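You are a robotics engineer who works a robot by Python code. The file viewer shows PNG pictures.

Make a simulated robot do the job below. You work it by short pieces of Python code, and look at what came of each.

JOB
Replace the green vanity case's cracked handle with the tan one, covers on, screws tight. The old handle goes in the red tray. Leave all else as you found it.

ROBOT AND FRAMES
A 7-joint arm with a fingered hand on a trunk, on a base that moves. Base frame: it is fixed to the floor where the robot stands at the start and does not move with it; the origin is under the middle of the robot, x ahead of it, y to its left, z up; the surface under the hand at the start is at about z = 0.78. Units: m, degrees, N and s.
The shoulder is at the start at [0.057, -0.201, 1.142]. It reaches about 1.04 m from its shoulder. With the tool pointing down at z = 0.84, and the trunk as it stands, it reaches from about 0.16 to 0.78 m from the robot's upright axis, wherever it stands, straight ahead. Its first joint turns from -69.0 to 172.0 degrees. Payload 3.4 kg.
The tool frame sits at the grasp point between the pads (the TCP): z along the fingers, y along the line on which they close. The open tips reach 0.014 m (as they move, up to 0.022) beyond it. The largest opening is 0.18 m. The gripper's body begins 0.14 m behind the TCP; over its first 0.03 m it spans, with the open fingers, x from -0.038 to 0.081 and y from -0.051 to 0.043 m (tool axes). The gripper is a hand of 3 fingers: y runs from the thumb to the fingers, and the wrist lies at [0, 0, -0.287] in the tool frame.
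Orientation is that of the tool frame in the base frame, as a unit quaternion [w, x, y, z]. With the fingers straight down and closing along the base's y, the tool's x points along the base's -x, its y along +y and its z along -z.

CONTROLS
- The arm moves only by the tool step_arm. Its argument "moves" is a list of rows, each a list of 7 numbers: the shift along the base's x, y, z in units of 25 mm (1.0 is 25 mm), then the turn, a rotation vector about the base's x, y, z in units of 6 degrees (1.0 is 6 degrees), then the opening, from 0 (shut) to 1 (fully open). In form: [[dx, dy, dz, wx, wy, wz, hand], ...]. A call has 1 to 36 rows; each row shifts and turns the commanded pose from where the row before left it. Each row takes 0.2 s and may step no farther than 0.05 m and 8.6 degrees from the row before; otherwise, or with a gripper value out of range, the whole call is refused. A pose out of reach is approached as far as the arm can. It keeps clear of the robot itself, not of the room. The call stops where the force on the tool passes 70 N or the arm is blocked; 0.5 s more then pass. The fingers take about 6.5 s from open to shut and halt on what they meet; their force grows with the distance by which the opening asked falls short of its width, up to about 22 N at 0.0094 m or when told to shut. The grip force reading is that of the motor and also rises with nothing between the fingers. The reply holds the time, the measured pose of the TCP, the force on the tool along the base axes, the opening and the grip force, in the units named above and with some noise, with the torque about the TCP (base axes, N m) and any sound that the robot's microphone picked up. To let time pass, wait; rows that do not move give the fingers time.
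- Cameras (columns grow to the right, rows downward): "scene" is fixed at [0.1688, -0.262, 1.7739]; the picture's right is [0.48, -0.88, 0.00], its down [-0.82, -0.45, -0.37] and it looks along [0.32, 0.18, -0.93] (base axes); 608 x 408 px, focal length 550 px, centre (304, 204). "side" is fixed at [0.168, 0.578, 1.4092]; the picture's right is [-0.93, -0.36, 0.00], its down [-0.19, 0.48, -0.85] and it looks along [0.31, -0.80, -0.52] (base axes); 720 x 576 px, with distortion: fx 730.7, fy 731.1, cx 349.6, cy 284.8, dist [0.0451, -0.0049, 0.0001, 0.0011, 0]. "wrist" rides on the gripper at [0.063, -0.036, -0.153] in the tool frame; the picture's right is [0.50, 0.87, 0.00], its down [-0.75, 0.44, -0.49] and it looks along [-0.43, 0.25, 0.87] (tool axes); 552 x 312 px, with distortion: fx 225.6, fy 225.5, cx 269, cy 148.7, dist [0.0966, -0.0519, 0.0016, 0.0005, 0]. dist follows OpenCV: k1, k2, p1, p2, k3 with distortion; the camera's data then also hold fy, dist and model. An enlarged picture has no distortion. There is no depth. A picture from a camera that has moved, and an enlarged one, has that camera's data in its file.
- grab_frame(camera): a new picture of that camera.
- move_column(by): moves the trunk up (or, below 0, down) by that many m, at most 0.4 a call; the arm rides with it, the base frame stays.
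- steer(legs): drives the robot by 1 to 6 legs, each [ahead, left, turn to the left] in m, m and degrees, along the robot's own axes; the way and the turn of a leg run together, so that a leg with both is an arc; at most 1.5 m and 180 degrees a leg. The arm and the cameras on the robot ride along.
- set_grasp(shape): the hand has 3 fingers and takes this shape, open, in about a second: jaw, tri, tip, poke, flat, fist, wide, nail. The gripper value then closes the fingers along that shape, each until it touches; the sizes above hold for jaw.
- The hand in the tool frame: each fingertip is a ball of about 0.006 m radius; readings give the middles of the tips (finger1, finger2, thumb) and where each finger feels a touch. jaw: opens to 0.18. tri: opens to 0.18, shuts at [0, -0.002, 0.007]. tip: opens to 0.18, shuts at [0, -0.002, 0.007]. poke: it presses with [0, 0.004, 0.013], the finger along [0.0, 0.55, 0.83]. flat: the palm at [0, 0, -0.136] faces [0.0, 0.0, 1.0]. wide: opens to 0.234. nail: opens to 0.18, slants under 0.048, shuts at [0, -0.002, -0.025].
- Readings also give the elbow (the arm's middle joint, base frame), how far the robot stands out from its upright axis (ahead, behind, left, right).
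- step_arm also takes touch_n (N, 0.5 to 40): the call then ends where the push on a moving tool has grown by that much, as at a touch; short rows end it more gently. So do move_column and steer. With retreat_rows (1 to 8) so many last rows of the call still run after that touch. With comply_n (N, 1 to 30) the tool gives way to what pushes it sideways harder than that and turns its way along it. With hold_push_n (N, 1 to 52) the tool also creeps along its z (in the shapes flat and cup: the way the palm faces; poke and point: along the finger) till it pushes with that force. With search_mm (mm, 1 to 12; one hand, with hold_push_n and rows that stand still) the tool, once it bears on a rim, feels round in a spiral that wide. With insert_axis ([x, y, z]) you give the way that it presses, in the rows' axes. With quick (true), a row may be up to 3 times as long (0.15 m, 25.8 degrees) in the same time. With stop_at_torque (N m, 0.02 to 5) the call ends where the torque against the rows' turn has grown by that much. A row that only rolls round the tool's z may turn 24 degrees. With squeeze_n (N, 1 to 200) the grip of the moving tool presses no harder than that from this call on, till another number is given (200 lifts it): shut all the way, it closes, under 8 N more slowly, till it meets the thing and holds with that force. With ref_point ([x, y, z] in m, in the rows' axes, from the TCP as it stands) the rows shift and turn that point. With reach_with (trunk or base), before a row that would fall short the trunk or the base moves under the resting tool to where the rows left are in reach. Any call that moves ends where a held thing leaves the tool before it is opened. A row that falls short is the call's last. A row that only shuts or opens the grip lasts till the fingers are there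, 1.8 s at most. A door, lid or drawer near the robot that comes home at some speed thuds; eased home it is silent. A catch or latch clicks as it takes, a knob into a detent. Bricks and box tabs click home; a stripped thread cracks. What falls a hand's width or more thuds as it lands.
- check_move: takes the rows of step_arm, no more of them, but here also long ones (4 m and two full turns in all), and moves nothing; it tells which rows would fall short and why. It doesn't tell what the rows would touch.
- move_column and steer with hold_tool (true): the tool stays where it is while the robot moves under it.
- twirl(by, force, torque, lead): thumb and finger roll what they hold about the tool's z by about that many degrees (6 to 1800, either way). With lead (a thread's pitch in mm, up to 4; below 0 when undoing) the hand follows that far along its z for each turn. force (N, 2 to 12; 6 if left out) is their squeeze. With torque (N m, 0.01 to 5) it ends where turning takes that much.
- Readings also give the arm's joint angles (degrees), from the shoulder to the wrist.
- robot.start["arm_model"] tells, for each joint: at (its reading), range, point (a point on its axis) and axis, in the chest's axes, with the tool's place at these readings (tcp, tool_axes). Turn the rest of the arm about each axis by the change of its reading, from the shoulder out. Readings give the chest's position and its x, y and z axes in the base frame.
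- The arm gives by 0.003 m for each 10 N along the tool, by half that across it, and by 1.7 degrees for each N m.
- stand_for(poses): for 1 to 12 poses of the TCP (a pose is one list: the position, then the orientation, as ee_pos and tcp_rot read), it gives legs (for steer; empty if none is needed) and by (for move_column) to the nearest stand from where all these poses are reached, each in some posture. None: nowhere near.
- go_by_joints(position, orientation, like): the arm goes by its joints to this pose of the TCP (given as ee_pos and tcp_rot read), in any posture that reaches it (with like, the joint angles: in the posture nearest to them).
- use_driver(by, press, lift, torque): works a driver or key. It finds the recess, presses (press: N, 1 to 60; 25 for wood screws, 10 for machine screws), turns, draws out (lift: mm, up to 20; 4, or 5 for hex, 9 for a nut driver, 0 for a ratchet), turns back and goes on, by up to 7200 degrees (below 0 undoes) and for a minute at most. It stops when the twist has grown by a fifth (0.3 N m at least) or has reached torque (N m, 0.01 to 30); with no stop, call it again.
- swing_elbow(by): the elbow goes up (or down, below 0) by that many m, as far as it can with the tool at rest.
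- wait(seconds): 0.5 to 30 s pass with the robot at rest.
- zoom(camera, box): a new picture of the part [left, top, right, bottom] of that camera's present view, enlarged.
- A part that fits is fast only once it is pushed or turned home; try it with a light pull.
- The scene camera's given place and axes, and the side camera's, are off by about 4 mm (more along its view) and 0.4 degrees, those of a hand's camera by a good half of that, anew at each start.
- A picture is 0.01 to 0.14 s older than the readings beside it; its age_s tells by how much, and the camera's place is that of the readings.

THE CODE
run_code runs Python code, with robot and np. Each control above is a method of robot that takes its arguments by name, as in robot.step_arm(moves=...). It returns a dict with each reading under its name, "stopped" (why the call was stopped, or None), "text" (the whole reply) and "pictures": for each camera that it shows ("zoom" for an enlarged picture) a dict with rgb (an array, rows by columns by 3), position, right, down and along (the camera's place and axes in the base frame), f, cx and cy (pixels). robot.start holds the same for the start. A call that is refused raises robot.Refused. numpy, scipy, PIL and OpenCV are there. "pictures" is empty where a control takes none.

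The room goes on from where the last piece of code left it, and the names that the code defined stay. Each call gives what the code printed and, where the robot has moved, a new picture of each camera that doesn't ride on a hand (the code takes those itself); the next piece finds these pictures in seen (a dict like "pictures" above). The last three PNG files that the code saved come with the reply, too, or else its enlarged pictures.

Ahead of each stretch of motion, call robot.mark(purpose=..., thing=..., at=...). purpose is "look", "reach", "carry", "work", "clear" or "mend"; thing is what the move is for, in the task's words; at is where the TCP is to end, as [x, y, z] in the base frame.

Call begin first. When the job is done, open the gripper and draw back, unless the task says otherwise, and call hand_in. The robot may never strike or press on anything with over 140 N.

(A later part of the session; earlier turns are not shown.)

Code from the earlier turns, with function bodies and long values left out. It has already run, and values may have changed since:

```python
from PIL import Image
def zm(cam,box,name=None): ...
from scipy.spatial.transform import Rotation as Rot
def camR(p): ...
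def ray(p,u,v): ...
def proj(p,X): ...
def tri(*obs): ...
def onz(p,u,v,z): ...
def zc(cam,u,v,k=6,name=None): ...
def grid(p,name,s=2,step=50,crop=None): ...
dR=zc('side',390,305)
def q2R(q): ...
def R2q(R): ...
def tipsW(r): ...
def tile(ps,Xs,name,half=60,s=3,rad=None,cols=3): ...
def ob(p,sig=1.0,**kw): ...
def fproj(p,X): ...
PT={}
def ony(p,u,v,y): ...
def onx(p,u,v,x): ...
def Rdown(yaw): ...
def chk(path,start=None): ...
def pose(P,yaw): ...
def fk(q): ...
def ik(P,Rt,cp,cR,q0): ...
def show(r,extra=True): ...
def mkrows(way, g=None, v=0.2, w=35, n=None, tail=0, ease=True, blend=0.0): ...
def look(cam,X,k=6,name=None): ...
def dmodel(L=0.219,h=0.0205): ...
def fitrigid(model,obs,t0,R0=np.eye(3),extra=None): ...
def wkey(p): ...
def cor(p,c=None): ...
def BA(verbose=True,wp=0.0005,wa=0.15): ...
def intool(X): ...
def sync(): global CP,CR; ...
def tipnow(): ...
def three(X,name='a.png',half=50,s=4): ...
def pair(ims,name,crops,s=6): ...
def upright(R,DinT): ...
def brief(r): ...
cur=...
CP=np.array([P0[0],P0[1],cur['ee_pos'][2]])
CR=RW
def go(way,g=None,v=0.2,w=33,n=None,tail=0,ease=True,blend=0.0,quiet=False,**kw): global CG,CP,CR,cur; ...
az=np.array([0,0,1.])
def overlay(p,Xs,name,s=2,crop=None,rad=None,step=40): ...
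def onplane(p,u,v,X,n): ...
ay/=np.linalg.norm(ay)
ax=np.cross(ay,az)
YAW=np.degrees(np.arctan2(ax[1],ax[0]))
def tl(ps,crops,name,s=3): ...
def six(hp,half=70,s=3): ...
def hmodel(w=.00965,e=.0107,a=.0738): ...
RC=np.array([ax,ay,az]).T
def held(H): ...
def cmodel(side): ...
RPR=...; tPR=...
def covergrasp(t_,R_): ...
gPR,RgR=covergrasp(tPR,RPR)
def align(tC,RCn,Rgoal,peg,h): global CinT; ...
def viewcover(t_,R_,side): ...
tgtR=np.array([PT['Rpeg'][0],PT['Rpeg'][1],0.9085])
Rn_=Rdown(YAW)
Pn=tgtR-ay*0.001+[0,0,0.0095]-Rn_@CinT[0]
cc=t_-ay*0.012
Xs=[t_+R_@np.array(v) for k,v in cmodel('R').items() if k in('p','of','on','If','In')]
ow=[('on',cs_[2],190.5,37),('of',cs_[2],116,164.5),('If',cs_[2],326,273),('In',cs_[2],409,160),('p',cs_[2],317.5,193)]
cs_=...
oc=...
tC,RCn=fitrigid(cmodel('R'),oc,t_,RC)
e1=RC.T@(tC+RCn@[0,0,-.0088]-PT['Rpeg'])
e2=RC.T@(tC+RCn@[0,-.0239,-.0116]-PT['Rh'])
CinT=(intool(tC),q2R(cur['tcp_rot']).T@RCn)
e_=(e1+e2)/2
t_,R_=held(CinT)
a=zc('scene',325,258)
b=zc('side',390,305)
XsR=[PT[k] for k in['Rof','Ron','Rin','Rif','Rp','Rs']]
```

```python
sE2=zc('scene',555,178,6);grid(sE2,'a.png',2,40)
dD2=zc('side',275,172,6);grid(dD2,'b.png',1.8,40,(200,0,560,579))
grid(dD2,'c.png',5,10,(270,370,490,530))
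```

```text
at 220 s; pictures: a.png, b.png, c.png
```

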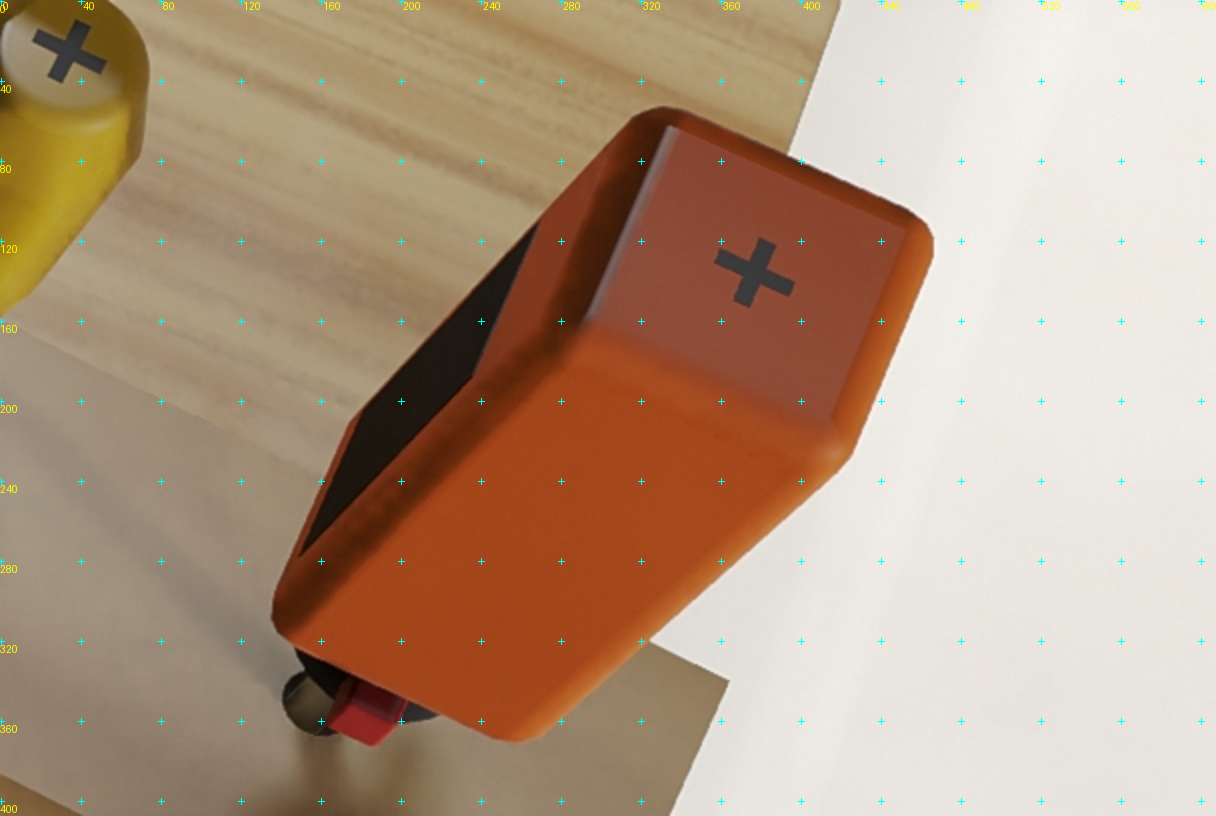

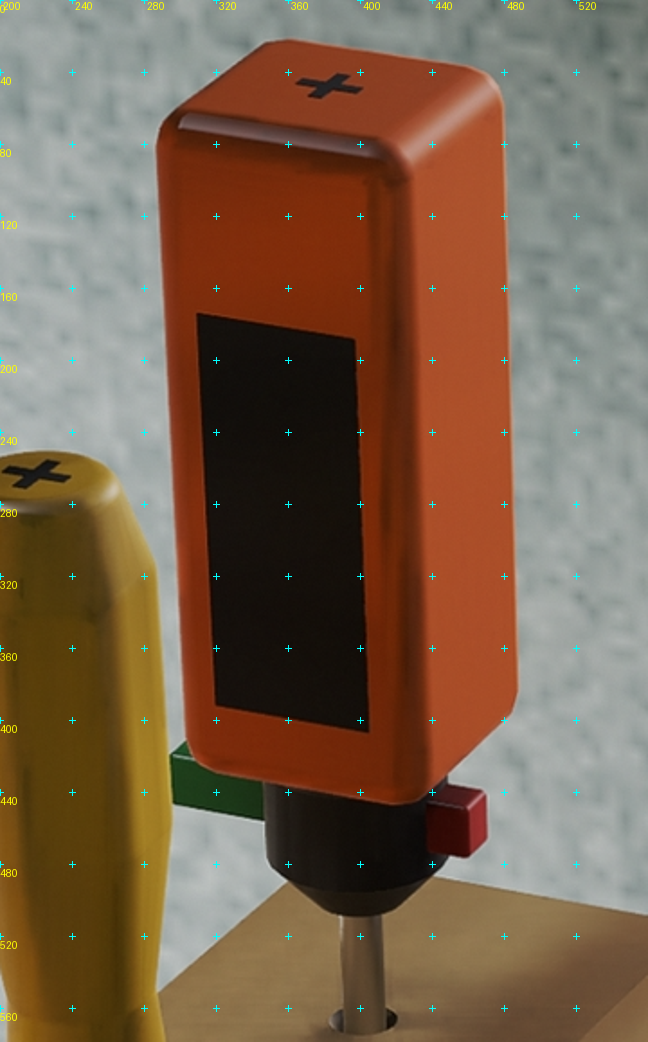

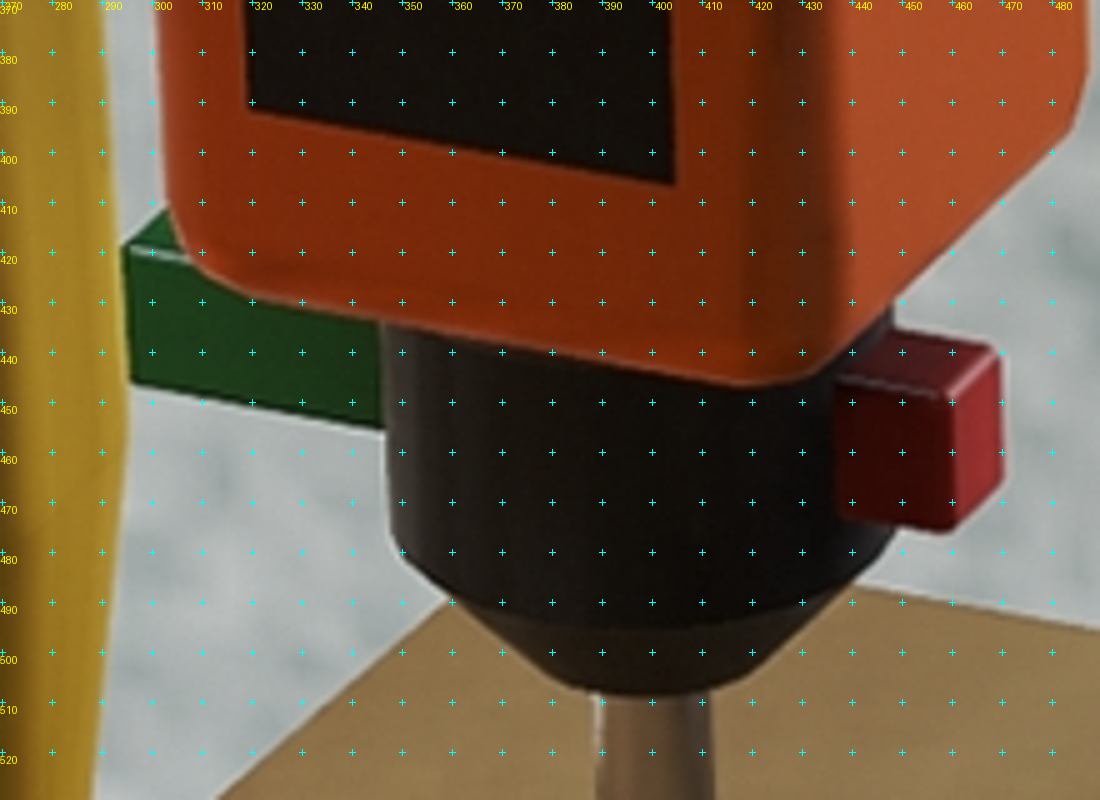

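```python
od=[('top',sE2,376.5,136),('top',dD2,382,47.5),('Pgt',dD2,309,173.5),('Prt',dD2,397,188.5),('Pgb',dD2,319.5,391.5),('Prb',dD2,405,406.5),('Pgt',sE2,269.5,108),('Prt',sE2,235,188),('Prb',sE2,148,278)]
tD,RDr=fitrigid(dmodel(.2206,.0205),od,[.684,-.44,1.008]);print(tD,np.degrees(Rot.from_matrix(RDr).as_rotvec()))
c=cor(dD2)
for uv in [(295,418.5),(296,446),(460,448.5),(460,476.5),(346,432),(436,444)]:
    X=onplane(c,*uv,tD+RDr[:,1]*0.0035,RDr[:,1]);print(X,RDr.T@(X-tD))
print('body bottom',RDr.T@(onplane(c,380,439,tD+RDr[:,1]*0.0175,RDr[:,1])-tD))
```

```text
res {'topsc': 1.2, 'topsi': 0.9, 'Pgtsi': 0.2, 'Prtsi': 0.8, 'Pgbsi': 0.4, 'Prbsi': 0.8, 'Pgtsc': 2.5, 'Prtsc': 0.6, 'Prbsc': 0.4} []
[ 0.6799 -0.4384  1.0081] [-0.3979 -1.0053  0.2049]
[ 0.7117 -0.4355  0.8956] [ 0.0298  0.0035 -0.113 ]
[ 0.712  -0.4356  0.887 ] [ 0.03    0.0035 -0.1216]
[ 0.6604 -0.4357  0.8948] [-0.0214  0.0035 -0.1129]
[ 0.6608 -0.4358  0.8861] [-0.0212  0.0035 -0.1216]
[ 0.6958 -0.4356  0.894 ] [ 0.0139  0.0035 -0.1143]
[ 0.6678 -0.4357  0.8949] [-0.0141  0.0035 -0.1129]
body bottom [-0.0037  0.0175 -0.1072]
at 220 s; pictures: none, as the robot has not moved
```

```python
robot.mark(purpose='clear',thing='right cover',at=[float(x) for x in CP+[0,0,0.03]])
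go([(CP,None)],g=0.25,n=1,quiet=True);print(cur['finger_gap'])
B0=np.array([0.686,-0.439,0.8985]);RB=Rdown(90.2)
robot.mark(purpose='reach',thing="electric driver's direction bar",at=[float(x) for x in B0])
way=[(CP+[0,-0.002,0.04],None),(CP+[0.04,-0.04,0.085],Rdown(18)),([0.62,-0.40,1.05],Rdown(80)),([B0[0],B0[1],1.05],RB),(B0,RB)]
rows,_,_=mkrows(way,0.36,v=0.16,w=36,blend=0.015);print(len(rows),robot.check_move(moves=rows)['text'])
go(way,g=lambda s,P:0.25 if s<0.15 else 0.36,v=0.16,w=36,blend=0.015)
print(tipsW(cur))
a=look('wrist',[.712,-.439,.892],4);overlay(a,[tipsW(cur)[2],np.array([.712,-.439,.8955])],'a.png',2,None,[.006,0])
look('side',[.69,-.44,.93],4,'b.png');a=zc('scene',325,258);overlay(a,XsR,'c.png',3,(200,110,430,300),step=20)
```

```text
rows 1 err mm [-0.2  0.8 -0.9] deg [-0.15  0.14 -0.37]
0.0446
25 every row is in reach
fingertips at the last pose, as now bent (base frame): [[0.671, -0.463, 0.892], [0.672, -0.414, 0.891], [0.715, -0.438, 0.892]]
time_s: 227.0
ee_pos: [0.6868, -0.4391, 0.8988]
tcp_rot: [0.001, -0.707, 0.707, -0.002]
contact_force: [-0.2, 0.6, 0.7]
torque: [0.03, 0.0, 0.0]
finger_gap: 0.065
gripper_force: 0.1
fingertips: [[0.0326, 0.0191, 0.0072], [-0.033, 0.0196, 0.0067], [-0.0008, -0.0396, 0.0073]]
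joint angles: [105.3, 49.6, -99.9, 51.3, -84.0, 90.5, 1.3]
joints allow a turn about the tool's z of: [170.0, -170.0]
rows 25 err mm [ 0.8 -0.1  0.3] deg [-0.08 -0.24 -0.2 ]
[[ 0.6677 -0.4717  0.8916]
 [ 0.6672 -0.4061  0.892 ]
 [ 0.7264 -0.4383  0.8917]]
at 227 s; pictures: scene, side, a.png, b.png, c.png
```

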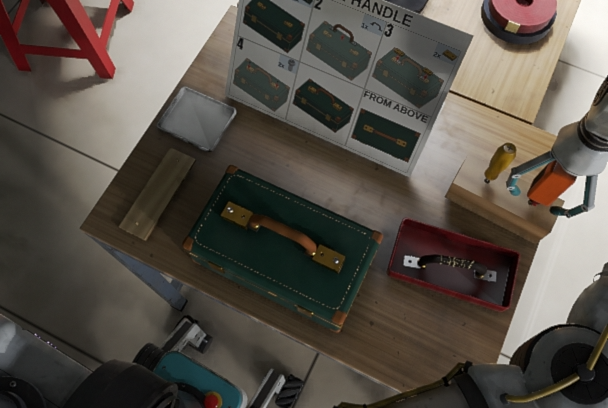

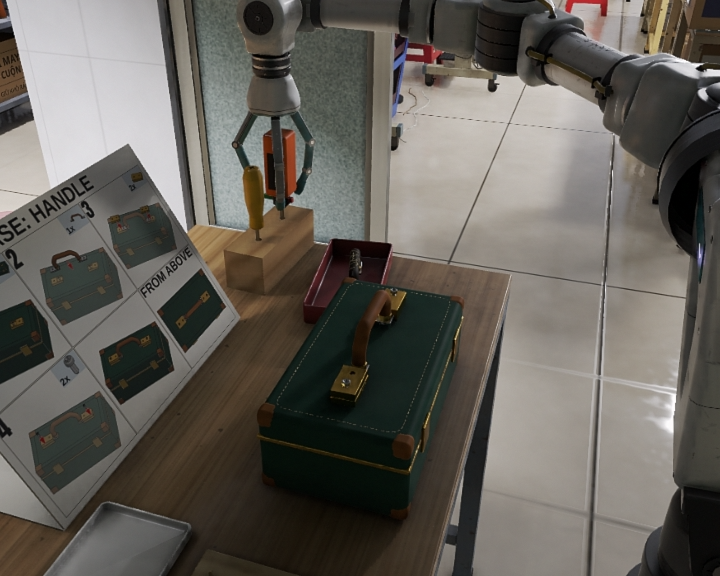

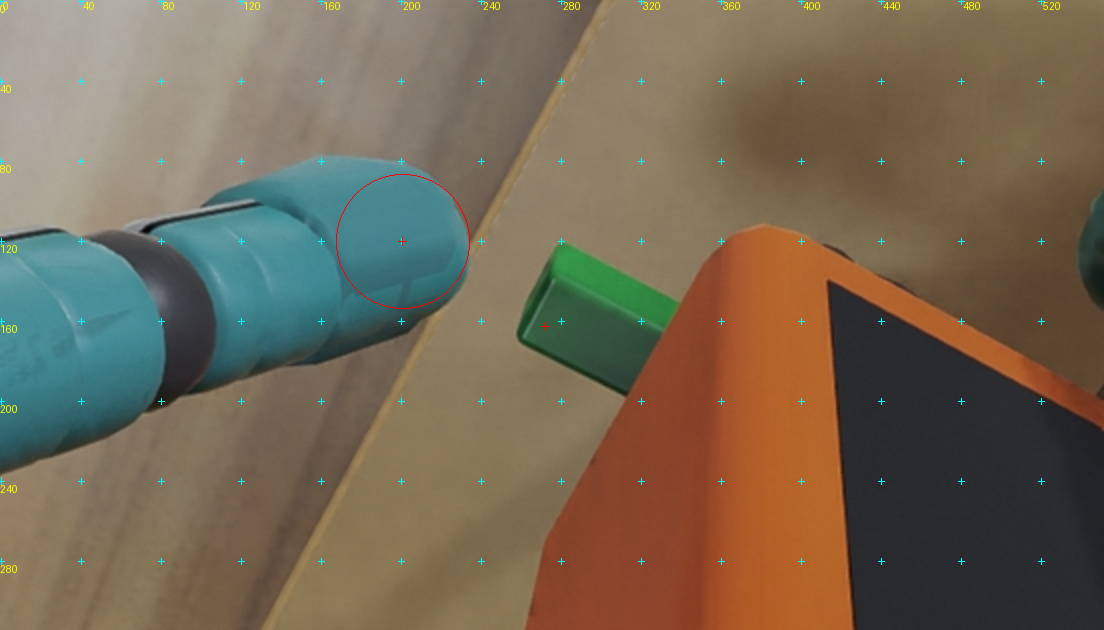

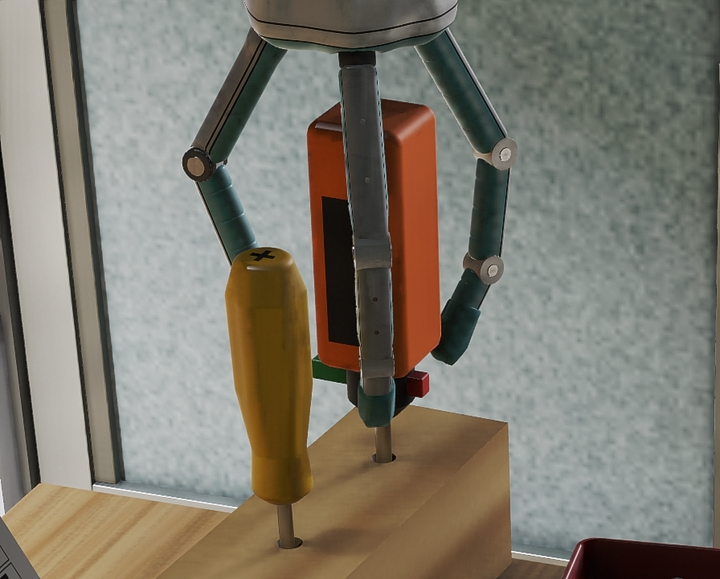

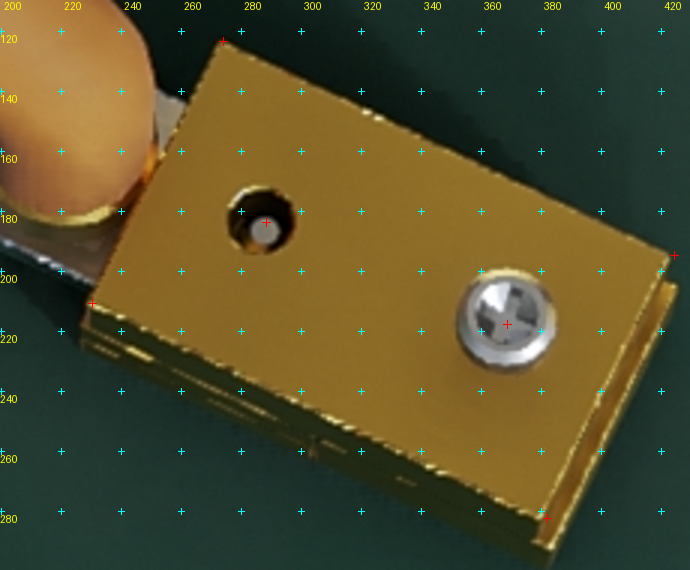

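```python
robot.mark(purpose='work',thing="push the driver's direction bar to tighten",at=[float(x) for x in CP+[-0.020,-0.0007,0]])
go([(CP+[-0.006,-0.0007,0],None),(CP+[-0.0205,-0.0007,0],None)],v=0.012,ease=False,touch_n=7)
print(tipsW(cur))
a=look('wrist',[.705,-.439,.892],4,'a.png')
dD3=zc('side',275,172,6);grid(dD3,'b.png',1.8,40,(200,0,560,579));sE3=zc('scene',555,178,6);grid(sE3,'c.png',2,40)
```

```text
time_s: 229.5
ee_pos: [0.666, -0.4379, 0.8996]
tcp_rot: [0.002, -0.706, 0.708, -0.003]
contact_force: [3.0, 0.1, 0.1]
torque: [0.02, -0.05, -0.03]
finger_gap: 0.0659
gripper_force: 0.0
fingertips: [[0.0326, 0.0191, 0.0072], [-0.033, 0.0196, 0.0067], [0.0, -0.0394, 0.0073]]
touch: [-, -, [-0.0005, -0.0365, 0.0082]]
joint angles: [105.9, 53.3, -99.7, 57.7, -84.6, 90.5, 4.2]
joints allow a turn about the tool's z of: [170.0, -170.0]
heard: click
rows 9 err mm [0.5 1.8 1.1] deg [-0.08 -0.41 -0.36]
[[ 0.6469 -0.4705  0.8923]
 [ 0.6465 -0.4049  0.8927]
 [ 0.7055 -0.438   0.8926]]
at 229 s; pictures: scene, side, a.png, b.png, c.png
```

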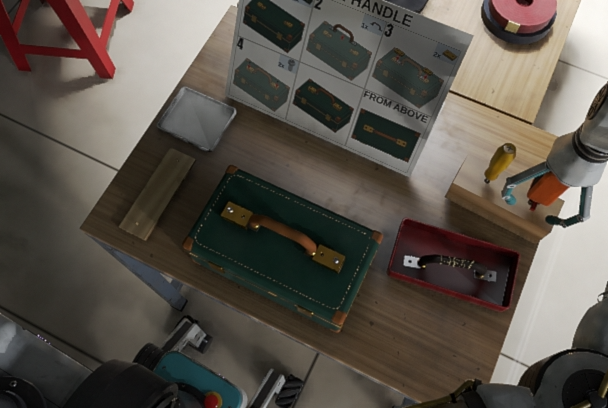

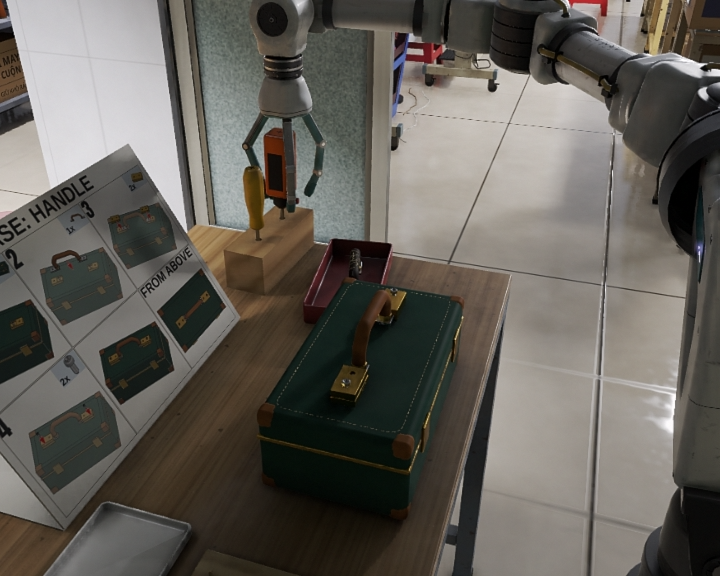

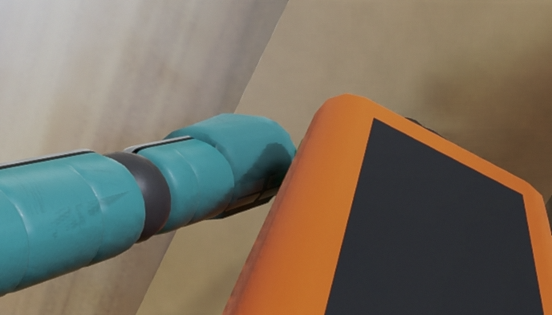

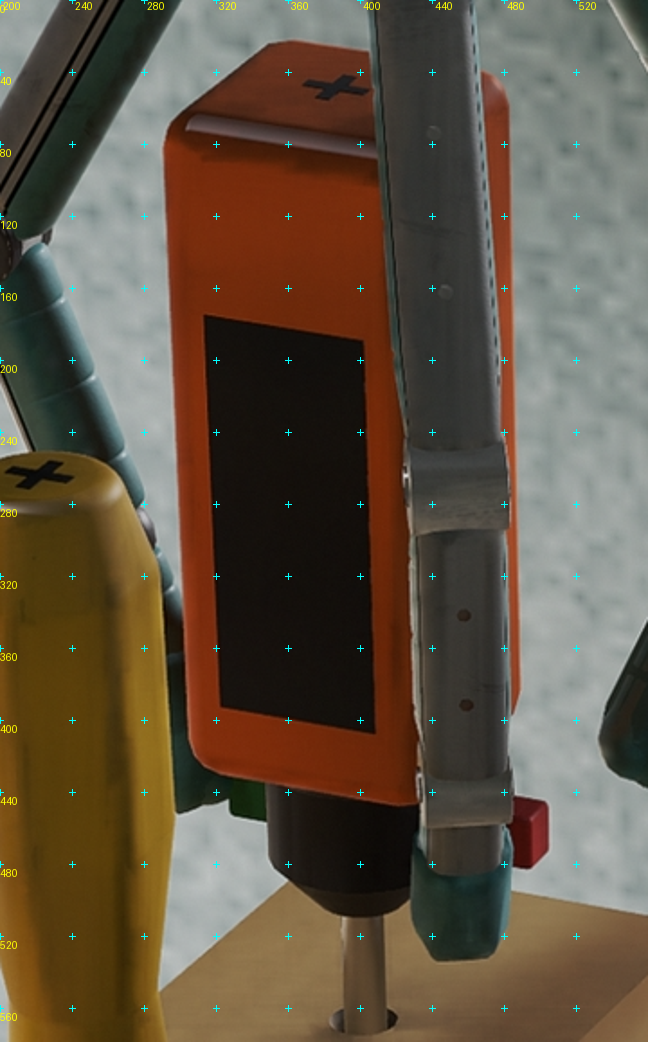

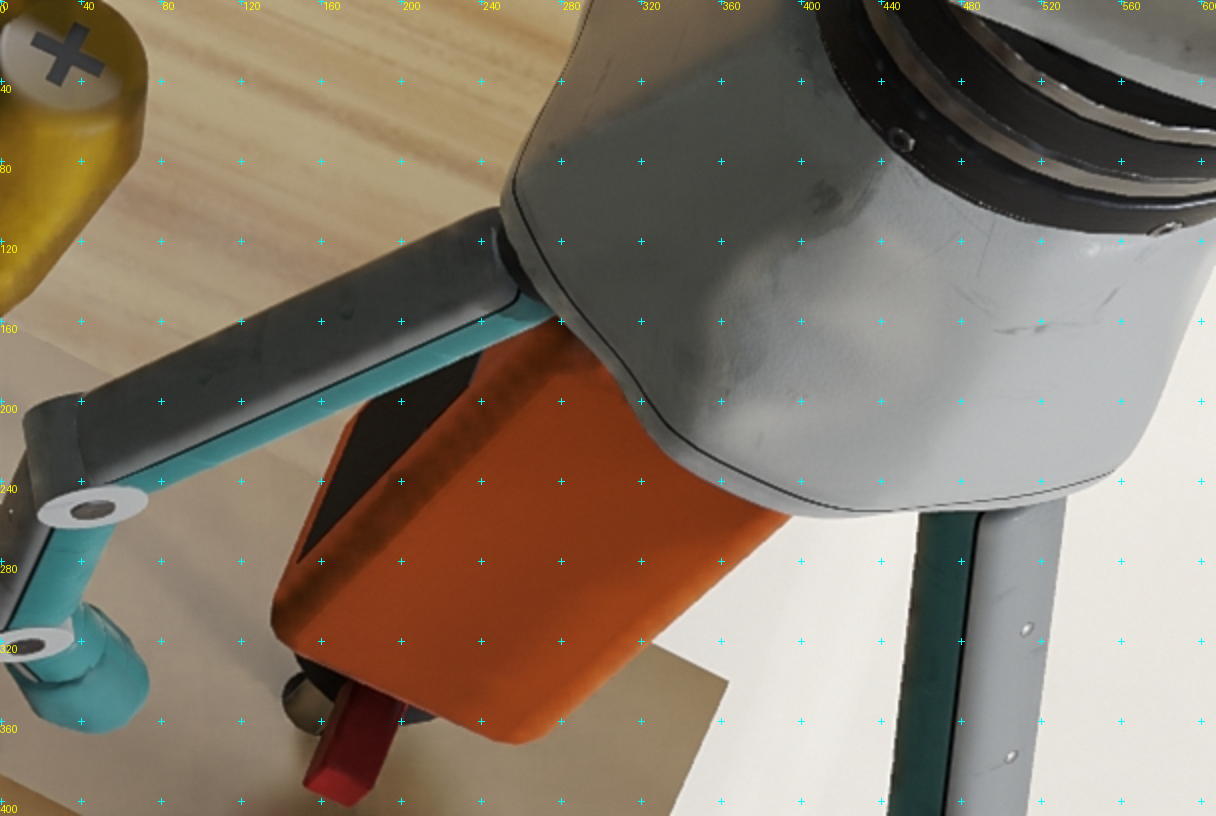

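```python
GD=np.array([0.6845,-0.4392,0.9345])
robot.mark(purpose='reach',thing='electric driver',at=[float(x) for x in GD])
go([([0.680,-0.4392,0.903],None),(GD,None)],v=0.06,blend=0.005,quiet=True)
go([(GD+[0.003,0,0],None)],g=0.0,n=7,ease=False,tail=3,squeeze_n=200)
dD3=zc('side',275,172,6);grid(dD3,'b.png',1.8,40,(200,0,560,579))
wB=zm('wrist',[190,30,400,240]);wB['cam']='wrist';grid(wB,'a.png',2.5,20,(130,0,420,312))
```

```text
rows 5 err mm [-0.8 -0.9  0.8] deg [-0.08 -0.24 -0.36]
time_s: 235.2
ee_pos: [0.6872, -0.4386, 0.9336]
tcp_rot: [-0.001, -0.707, 0.708, -0.001]
contact_force: [-0.4, -0.9, 0.9]
mean force: [-0.69, -0.7, 0.1]
torque: [-0.02, 0.09, 0.03]
finger_gap: 0.0391
gripper_force: 22.1
fingertips: [[0.025, 0.0137, 0.0071], [-0.0229, 0.0128, 0.0064], [0.0002, -0.0187, 0.0054]]
touch: [[0.0214, 0.0142, 0.0071], [-0.0195, 0.0134, 0.0052], [-0.0002, -0.0146, 0.0064]]
joint angles: [107.9, 48.7, -99.0, 49.7, -84.5, 94.2, 0.6]
joints allow a turn about the tool's z of: [170.0, -170.0]
rows 10 err mm [-0.3  0.6 -0.9] deg [-0.16 -0.   -0.28]
at 235 s; pictures: scene, side, b.png, a.png
```

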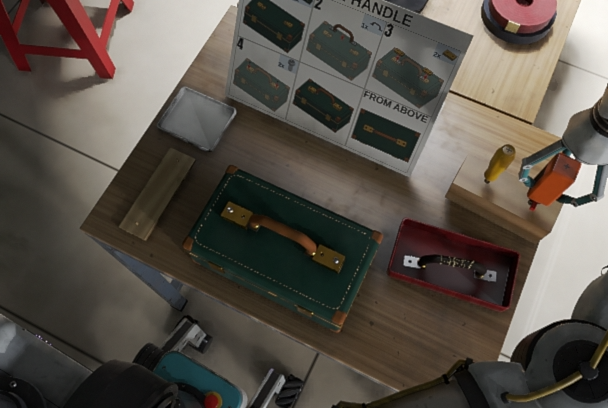

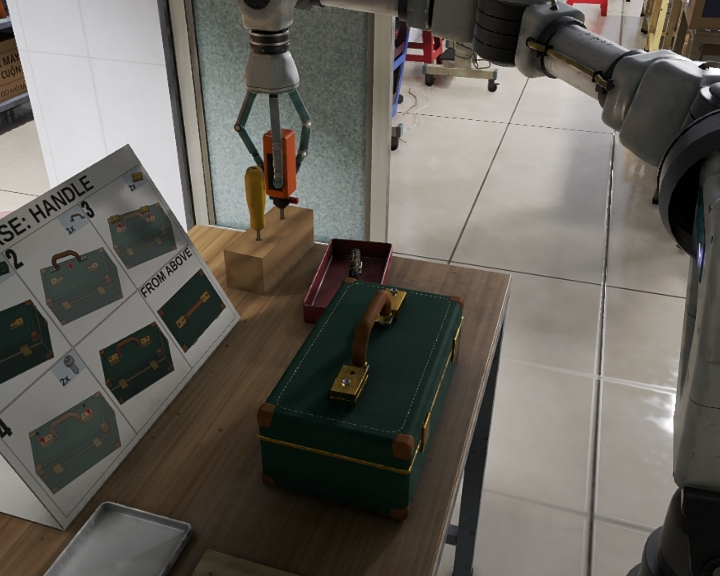

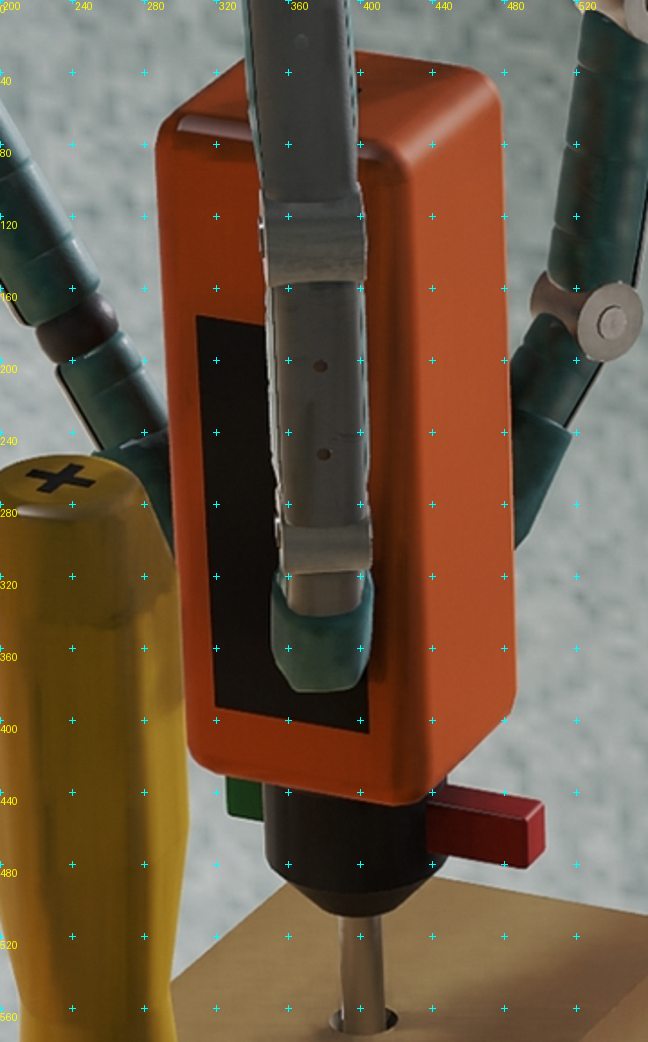

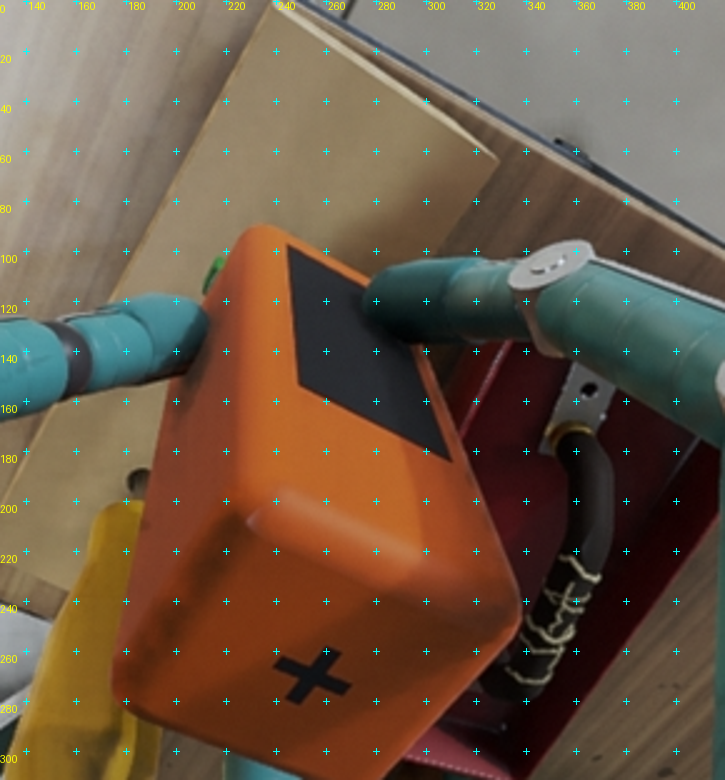

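```python
Rs=PT['Rs'].copy();Ls=PT['Ls'].copy()
tipT=np.array([0.0,0.001,0.1465]);RW=Rot.from_rotvec(np.radians([0,2.0,0])).as_matrix()@CR
P=Rs+[0,0,0.0028+0.010]-RW@tipT
robot.mark(purpose='carry',thing='electric driver to the right screw',at=[float(x) for x in P])
go([([CP[0]-0.001,CP[1],1.025],None),([0.62,-0.41,1.08],None),(P+[0.01,-0.01,0.015],RW),(P,RW)],v=0.16,blend=0.02,tail=1)
ps=three(tipnow())
wB=zm('wrist',[190,30,400,240]);wB['cam']='wrist';grid(wB,'b.png',2.5,20,(130,0,420,312))
dBody=look('side',[Rs[0],Rs[1],1.07],6);grid(dBody,'c.png',2,40,(180,20,520,560))
```

```text
time_s: 240.2
ee_pos: [0.407, -0.1889, 1.0725]
tcp_rot: [-0.011, -0.706, 0.708, 0.011]
contact_force: [0.0, -0.9, -2.8]
torque: [-0.02, -0.02, -0.03]
finger_gap: 0.0385
gripper_force: 21.8
fingertips: [[0.025, 0.0137, 0.0071], [-0.0229, 0.0128, 0.0064], [0.0009, -0.0179, 0.0061]]
touch: [[0.0214, 0.0136, 0.0067], [-0.0197, 0.0129, 0.006], [0.0005, -0.0147, 0.0061]]
joint angles: [126.9, 55.0, -93.6, 112.7, -64.4, 103.6, 60.2]
joints allow a turn about the tool's z of: [120.0, -230.0]
rows 21 err mm [0.3 1.1 0.8] deg [-0.01 -0.22 -0.36]
at 240 s; pictures: scene, side, a.png, b.png, c.png
```

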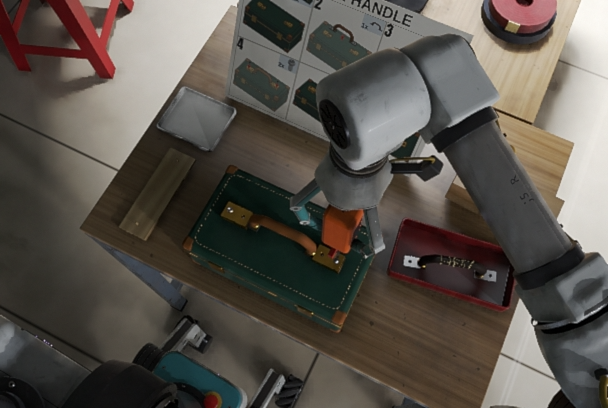

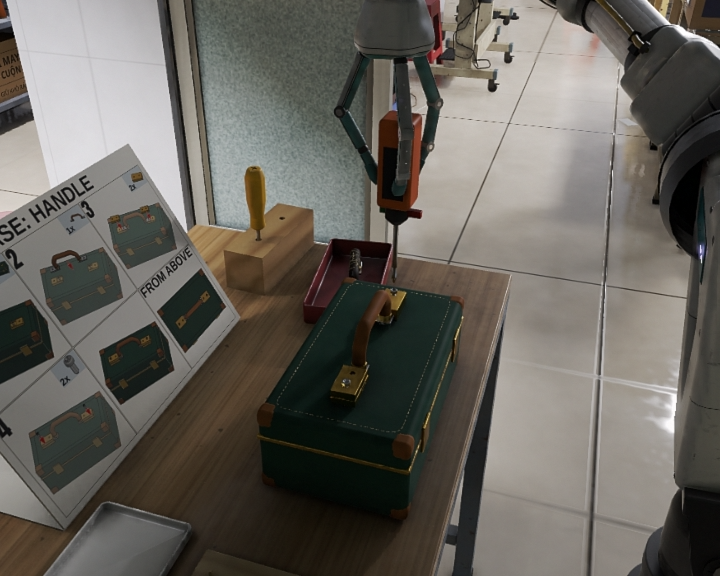

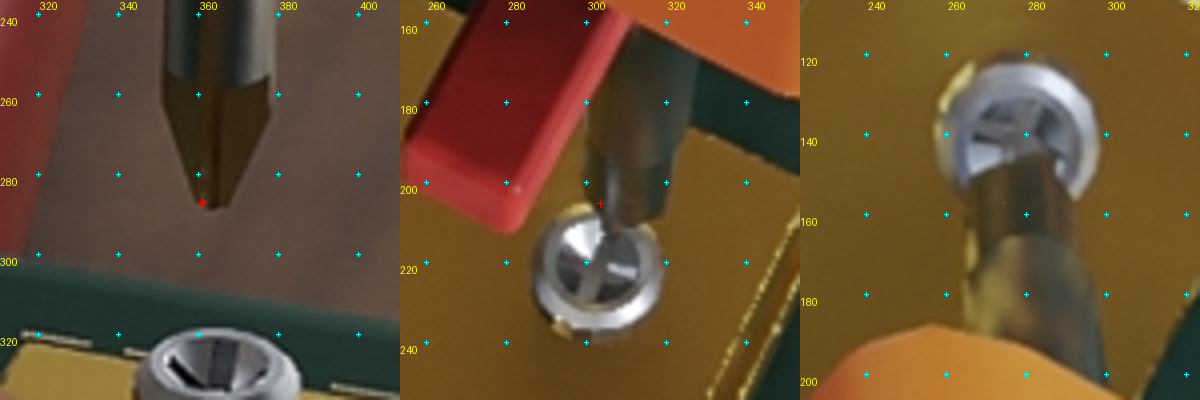

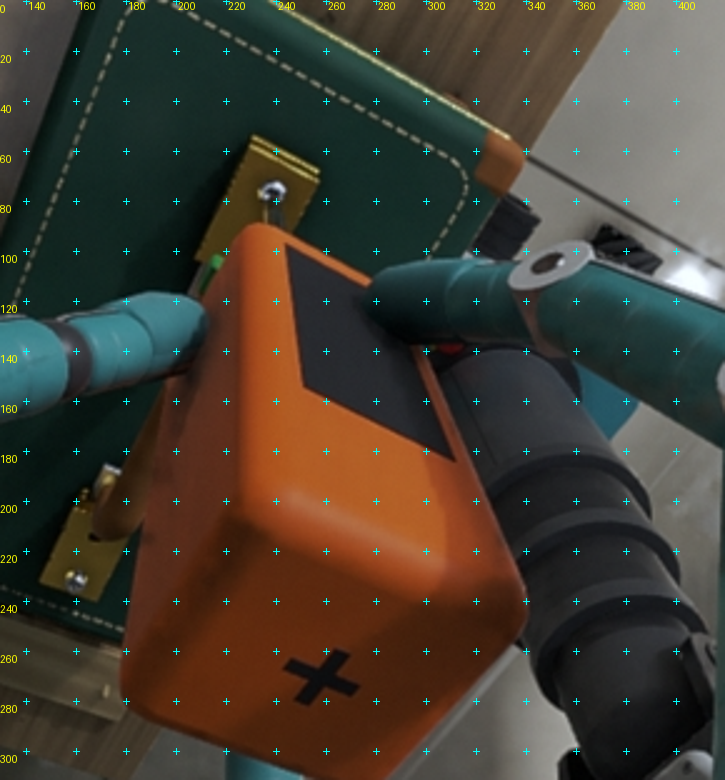

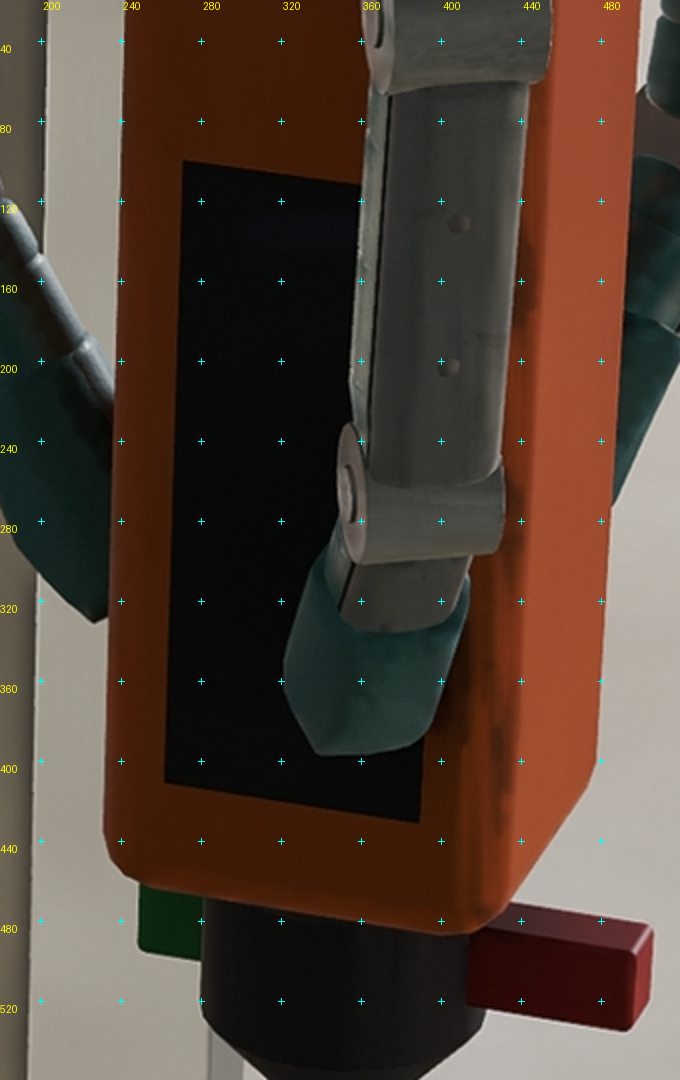

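```python
o3=[('tip',ps[0],364,288),('tip',ps[1],306.5,211),('top',wB,258,270.5),('Ngt',wB,250.5,153.5),('Nrt',wB,312,184),('Ngb',wB,243,97),('Pgt',dBody,270.5,99.5),('Pgb',dBody,261,410.5),('Prb',dBody,389,431)]
tD,RDr=fitrigid(dmodel(.2206,.0212),o3,[.4,-.19,1.15]);print(np.degrees(Rot.from_matrix(RDr).as_rotvec()))
tip,res=tri((cor(ps[0]),364,288),(cor(ps[1]),306.5,211));hd,res2=tri((cor(ps[0]),364.5,327),(cor(ps[1]),302.5,221));print(tip-Rs,hd-Rs,res,res2)
tipT=intool(tip);DinT=q2R(cur['tcp_rot']).T@RDr;S_=Rs
dRot=Rot.from_rotvec(np.cross(RDr[:,2],az)).as_matrix()
RW=dRot@CR
P=CP+(Rs+[0,0,0.0028+0.0015]-tip)+(CR@tipT-RW@tipT)
go([(P+[0,0,0.003],RW),(P,RW)],v=0.02,w=5,tail=1,quiet=True);brief(cur)
ps=three(Rs+[0,0,0.004])
```

```text
res {'tipsi': 1.5, 'tipsc': 1.3, 'topwr': 0.6, 'Ngtwr': 0.2, 'Nrtwr': 0.1, 'Ngbwr': 0.6, 'Pgtsi': 0.4, 'Pgbsi': 0.3, 'Prbsi': 0.5} []
[-0.3416 -0.1761  0.9705]
[ 0.0003 -0.0002  0.0127] [-0.0002  0.0002  0.0033] [0.0003, 0.0003] [0.0002, 0.0002]
rows 4 err mm [-0.5  0.1  0.7] deg [ 0.22 -0.31 -0.37]
241.4 tip [-0.6 -0.3  4.1] F [0.0, 0.5, -3.6] None T [0.01, -0.05, 0.0] [[0.0249, 0.0148, 0.007], [-0.0229, 0.0128, 0.0064], [0.0009, -0.0179, 0.0061]] None {}
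at 241 s; pictures: scene, side, a.png
```

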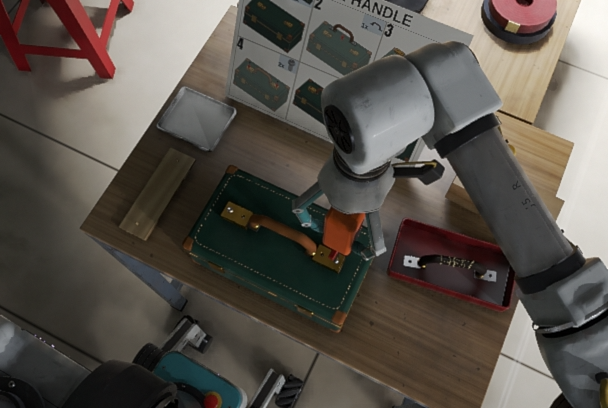

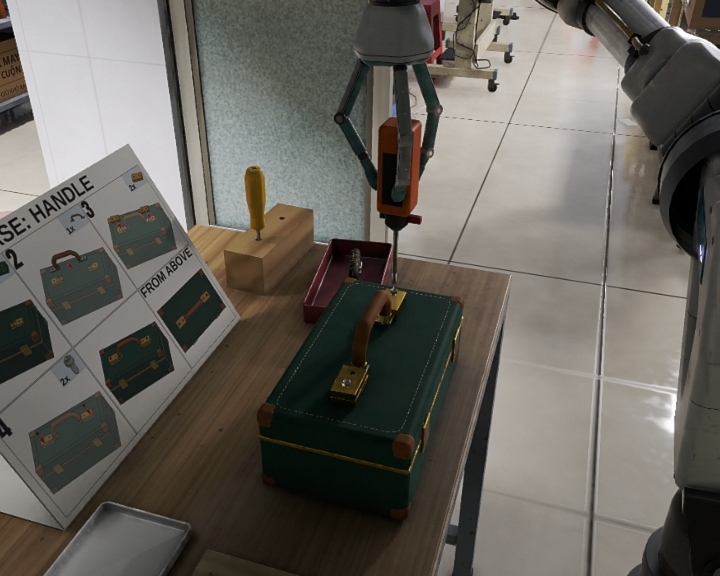

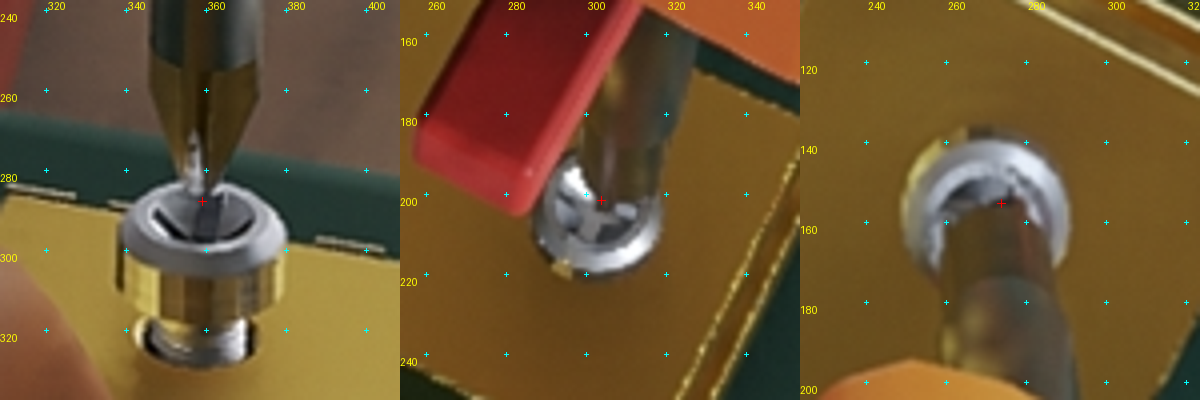

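```python
robot.mark(purpose='work',thing='tighten the right screw',at=[float(x) for x in CP-[0,0,0.008]])
go([(CP+[0,0.0002,-0.0056],None)],n=2,quiet=True);brief(cur)
kw=dict(hold_push_n=18,insert_axis=[0,0,-1]);hs=[]
if (tipnow()-Rs)[2]<0.0012:
    zs=[]
    for i in range(7):
        cur=robot.step_arm(moves=[[0]*7]*(6 if i==0 else 4),**kw);brief(cur);zs.append(cur['ee_pos'][2])
        if cur.get('heard') or cur['stopped'] or (len(zs)>2 and zs[-3]-zs[-1]<0.0003): break
show(cur)
dRb=zc('side',390,305);sRb=zc('scene',325,258);dRc=zc('side',390,305)
pair([dR,dRb,dRc],'b.png',[(325,150,465,250)]*3,s=5)
```

```text
rows 2 err mm [-0.5  1.8  0.8] deg [ 0.22 -0.31 -0.37]
242.5 tip [-0.6  1.6 -1.4] F [0.0, -0.2, -0.4] None T [-0.01, -0.02, -0.01] [[0.0246, 0.0153, 0.0066], [-0.0229, 0.0128, 0.0064], [0.0009, -0.0179, 0.0061]] None {}
243.8 tip [-0.5  1.1 -3.2] F [0.2, -0.2, 12.5] [0.57, -0.18, 9.35] T [-0.04, 0.0, 0.02] [[0.0251, 0.0137, 0.0057], [-0.0229, 0.0128, 0.0064], [0.0009, -0.0179, 0.0061]] None {}
245.6 tip [-2.1  5.1 -7.6] F [-2.3, 6.7, 5.2] [0.01, 1.22, 10.3] T [0.57, -0.26, 0.58] [[0.0317, -0.0106, 0.0003], [0.0022, 0.0284, 0.0013], [0.0002, -0.0093, 0.003]] None {'heard': 'click'}
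time_s: 245.6
ee_pos: [0.4041, -0.186, 1.0522]
tcp_rot: [0.004, 0.714, -0.7, -0.016]
contact_force: [-2.3, 6.7, 5.2]
mean force: [0.01, 1.22, 10.3]
torque: [0.57, -0.26, 0.58]
finger_gap: 0.0316
gripper_force: 22.1
fingertips: [[0.0317, -0.0106, 0.0003], [0.0022, 0.0284, 0.0013], [0.0002, -0.0093, 0.003]]
touch: [[0.0427, 0.0007, -0.0133], [0.003, 0.026, -0.0003], [0.0026, -0.008, 0.0055]]
joint angles: [124.7, 56.5, -93.8, 114.6, -66.0, 101.2, 59.1]
joints allow a turn about the tool's z of: [120.0, -230.0]
heard: click
at 246 s; pictures: scene, side, b.png
```

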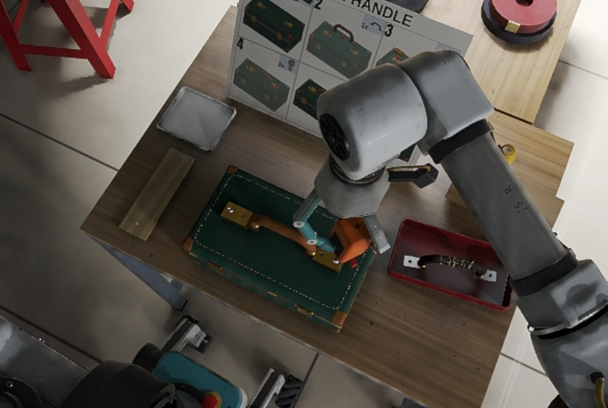

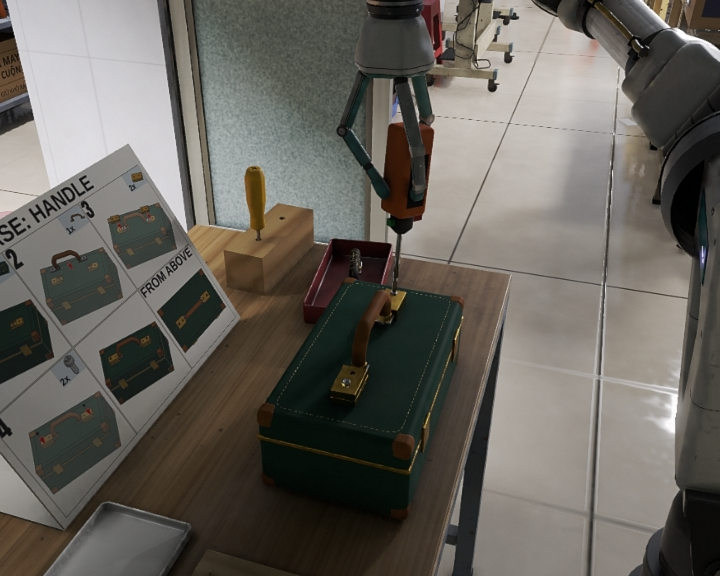

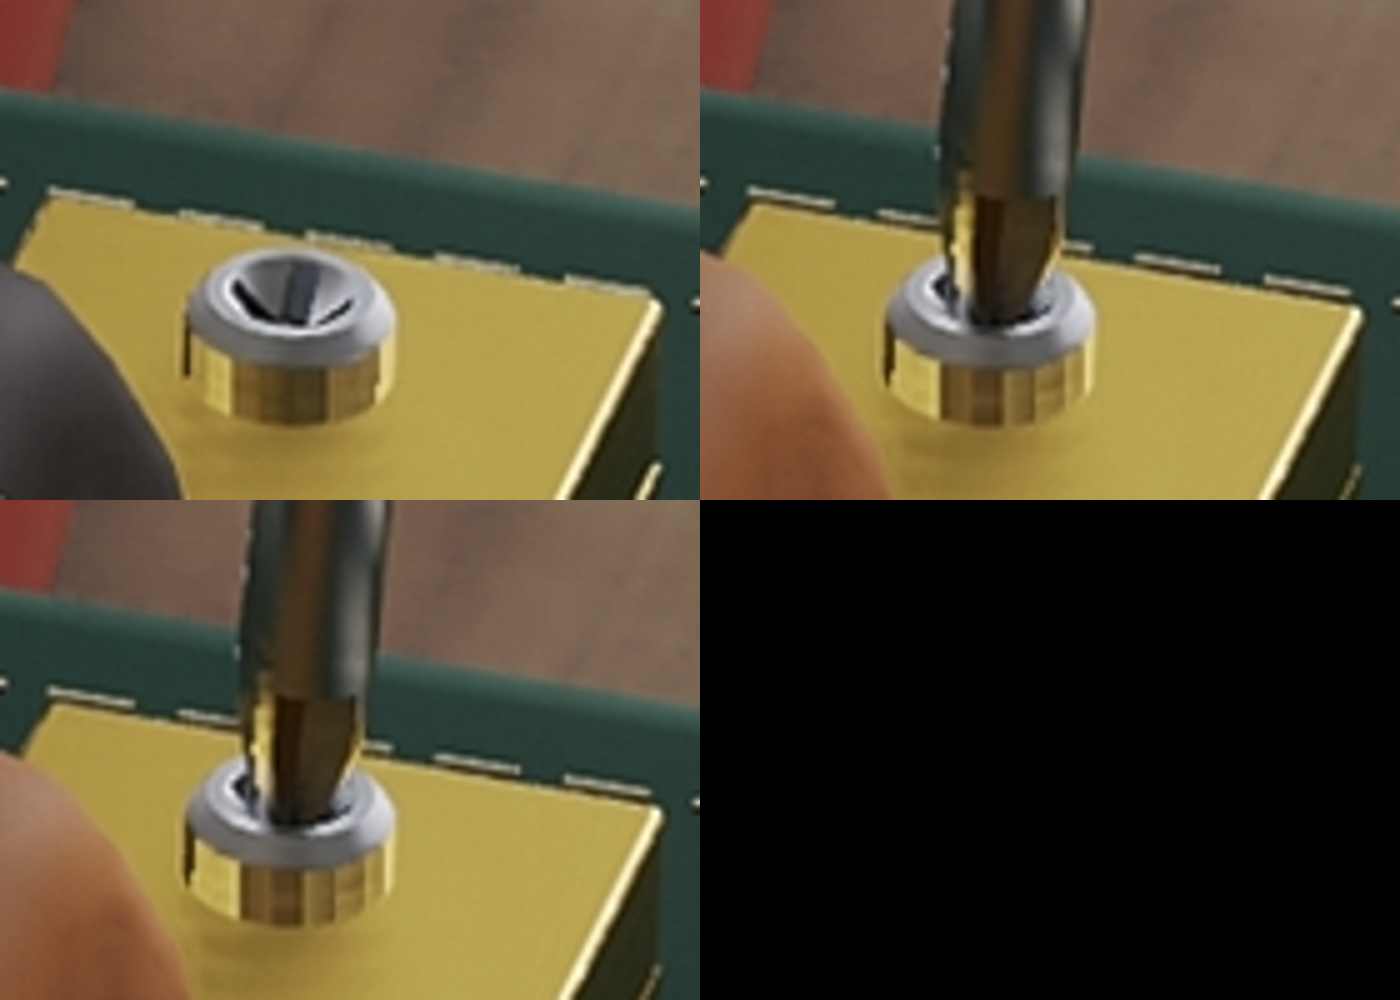

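```python
w=robot.grab_frame(camera='wrist')['pictures']['wrist'];Image.fromarray(w['rgb']).resize((1104,624),Image.LANCZOS).save('a.png')
look('side',[Rs[0],Rs[1],1.05],3,'b.png');look('scene',[Rs[0],Rs[1],1.03],4,'c.png');
```

```text
at 246 s; pictures: a.png, b.png, c.png
```

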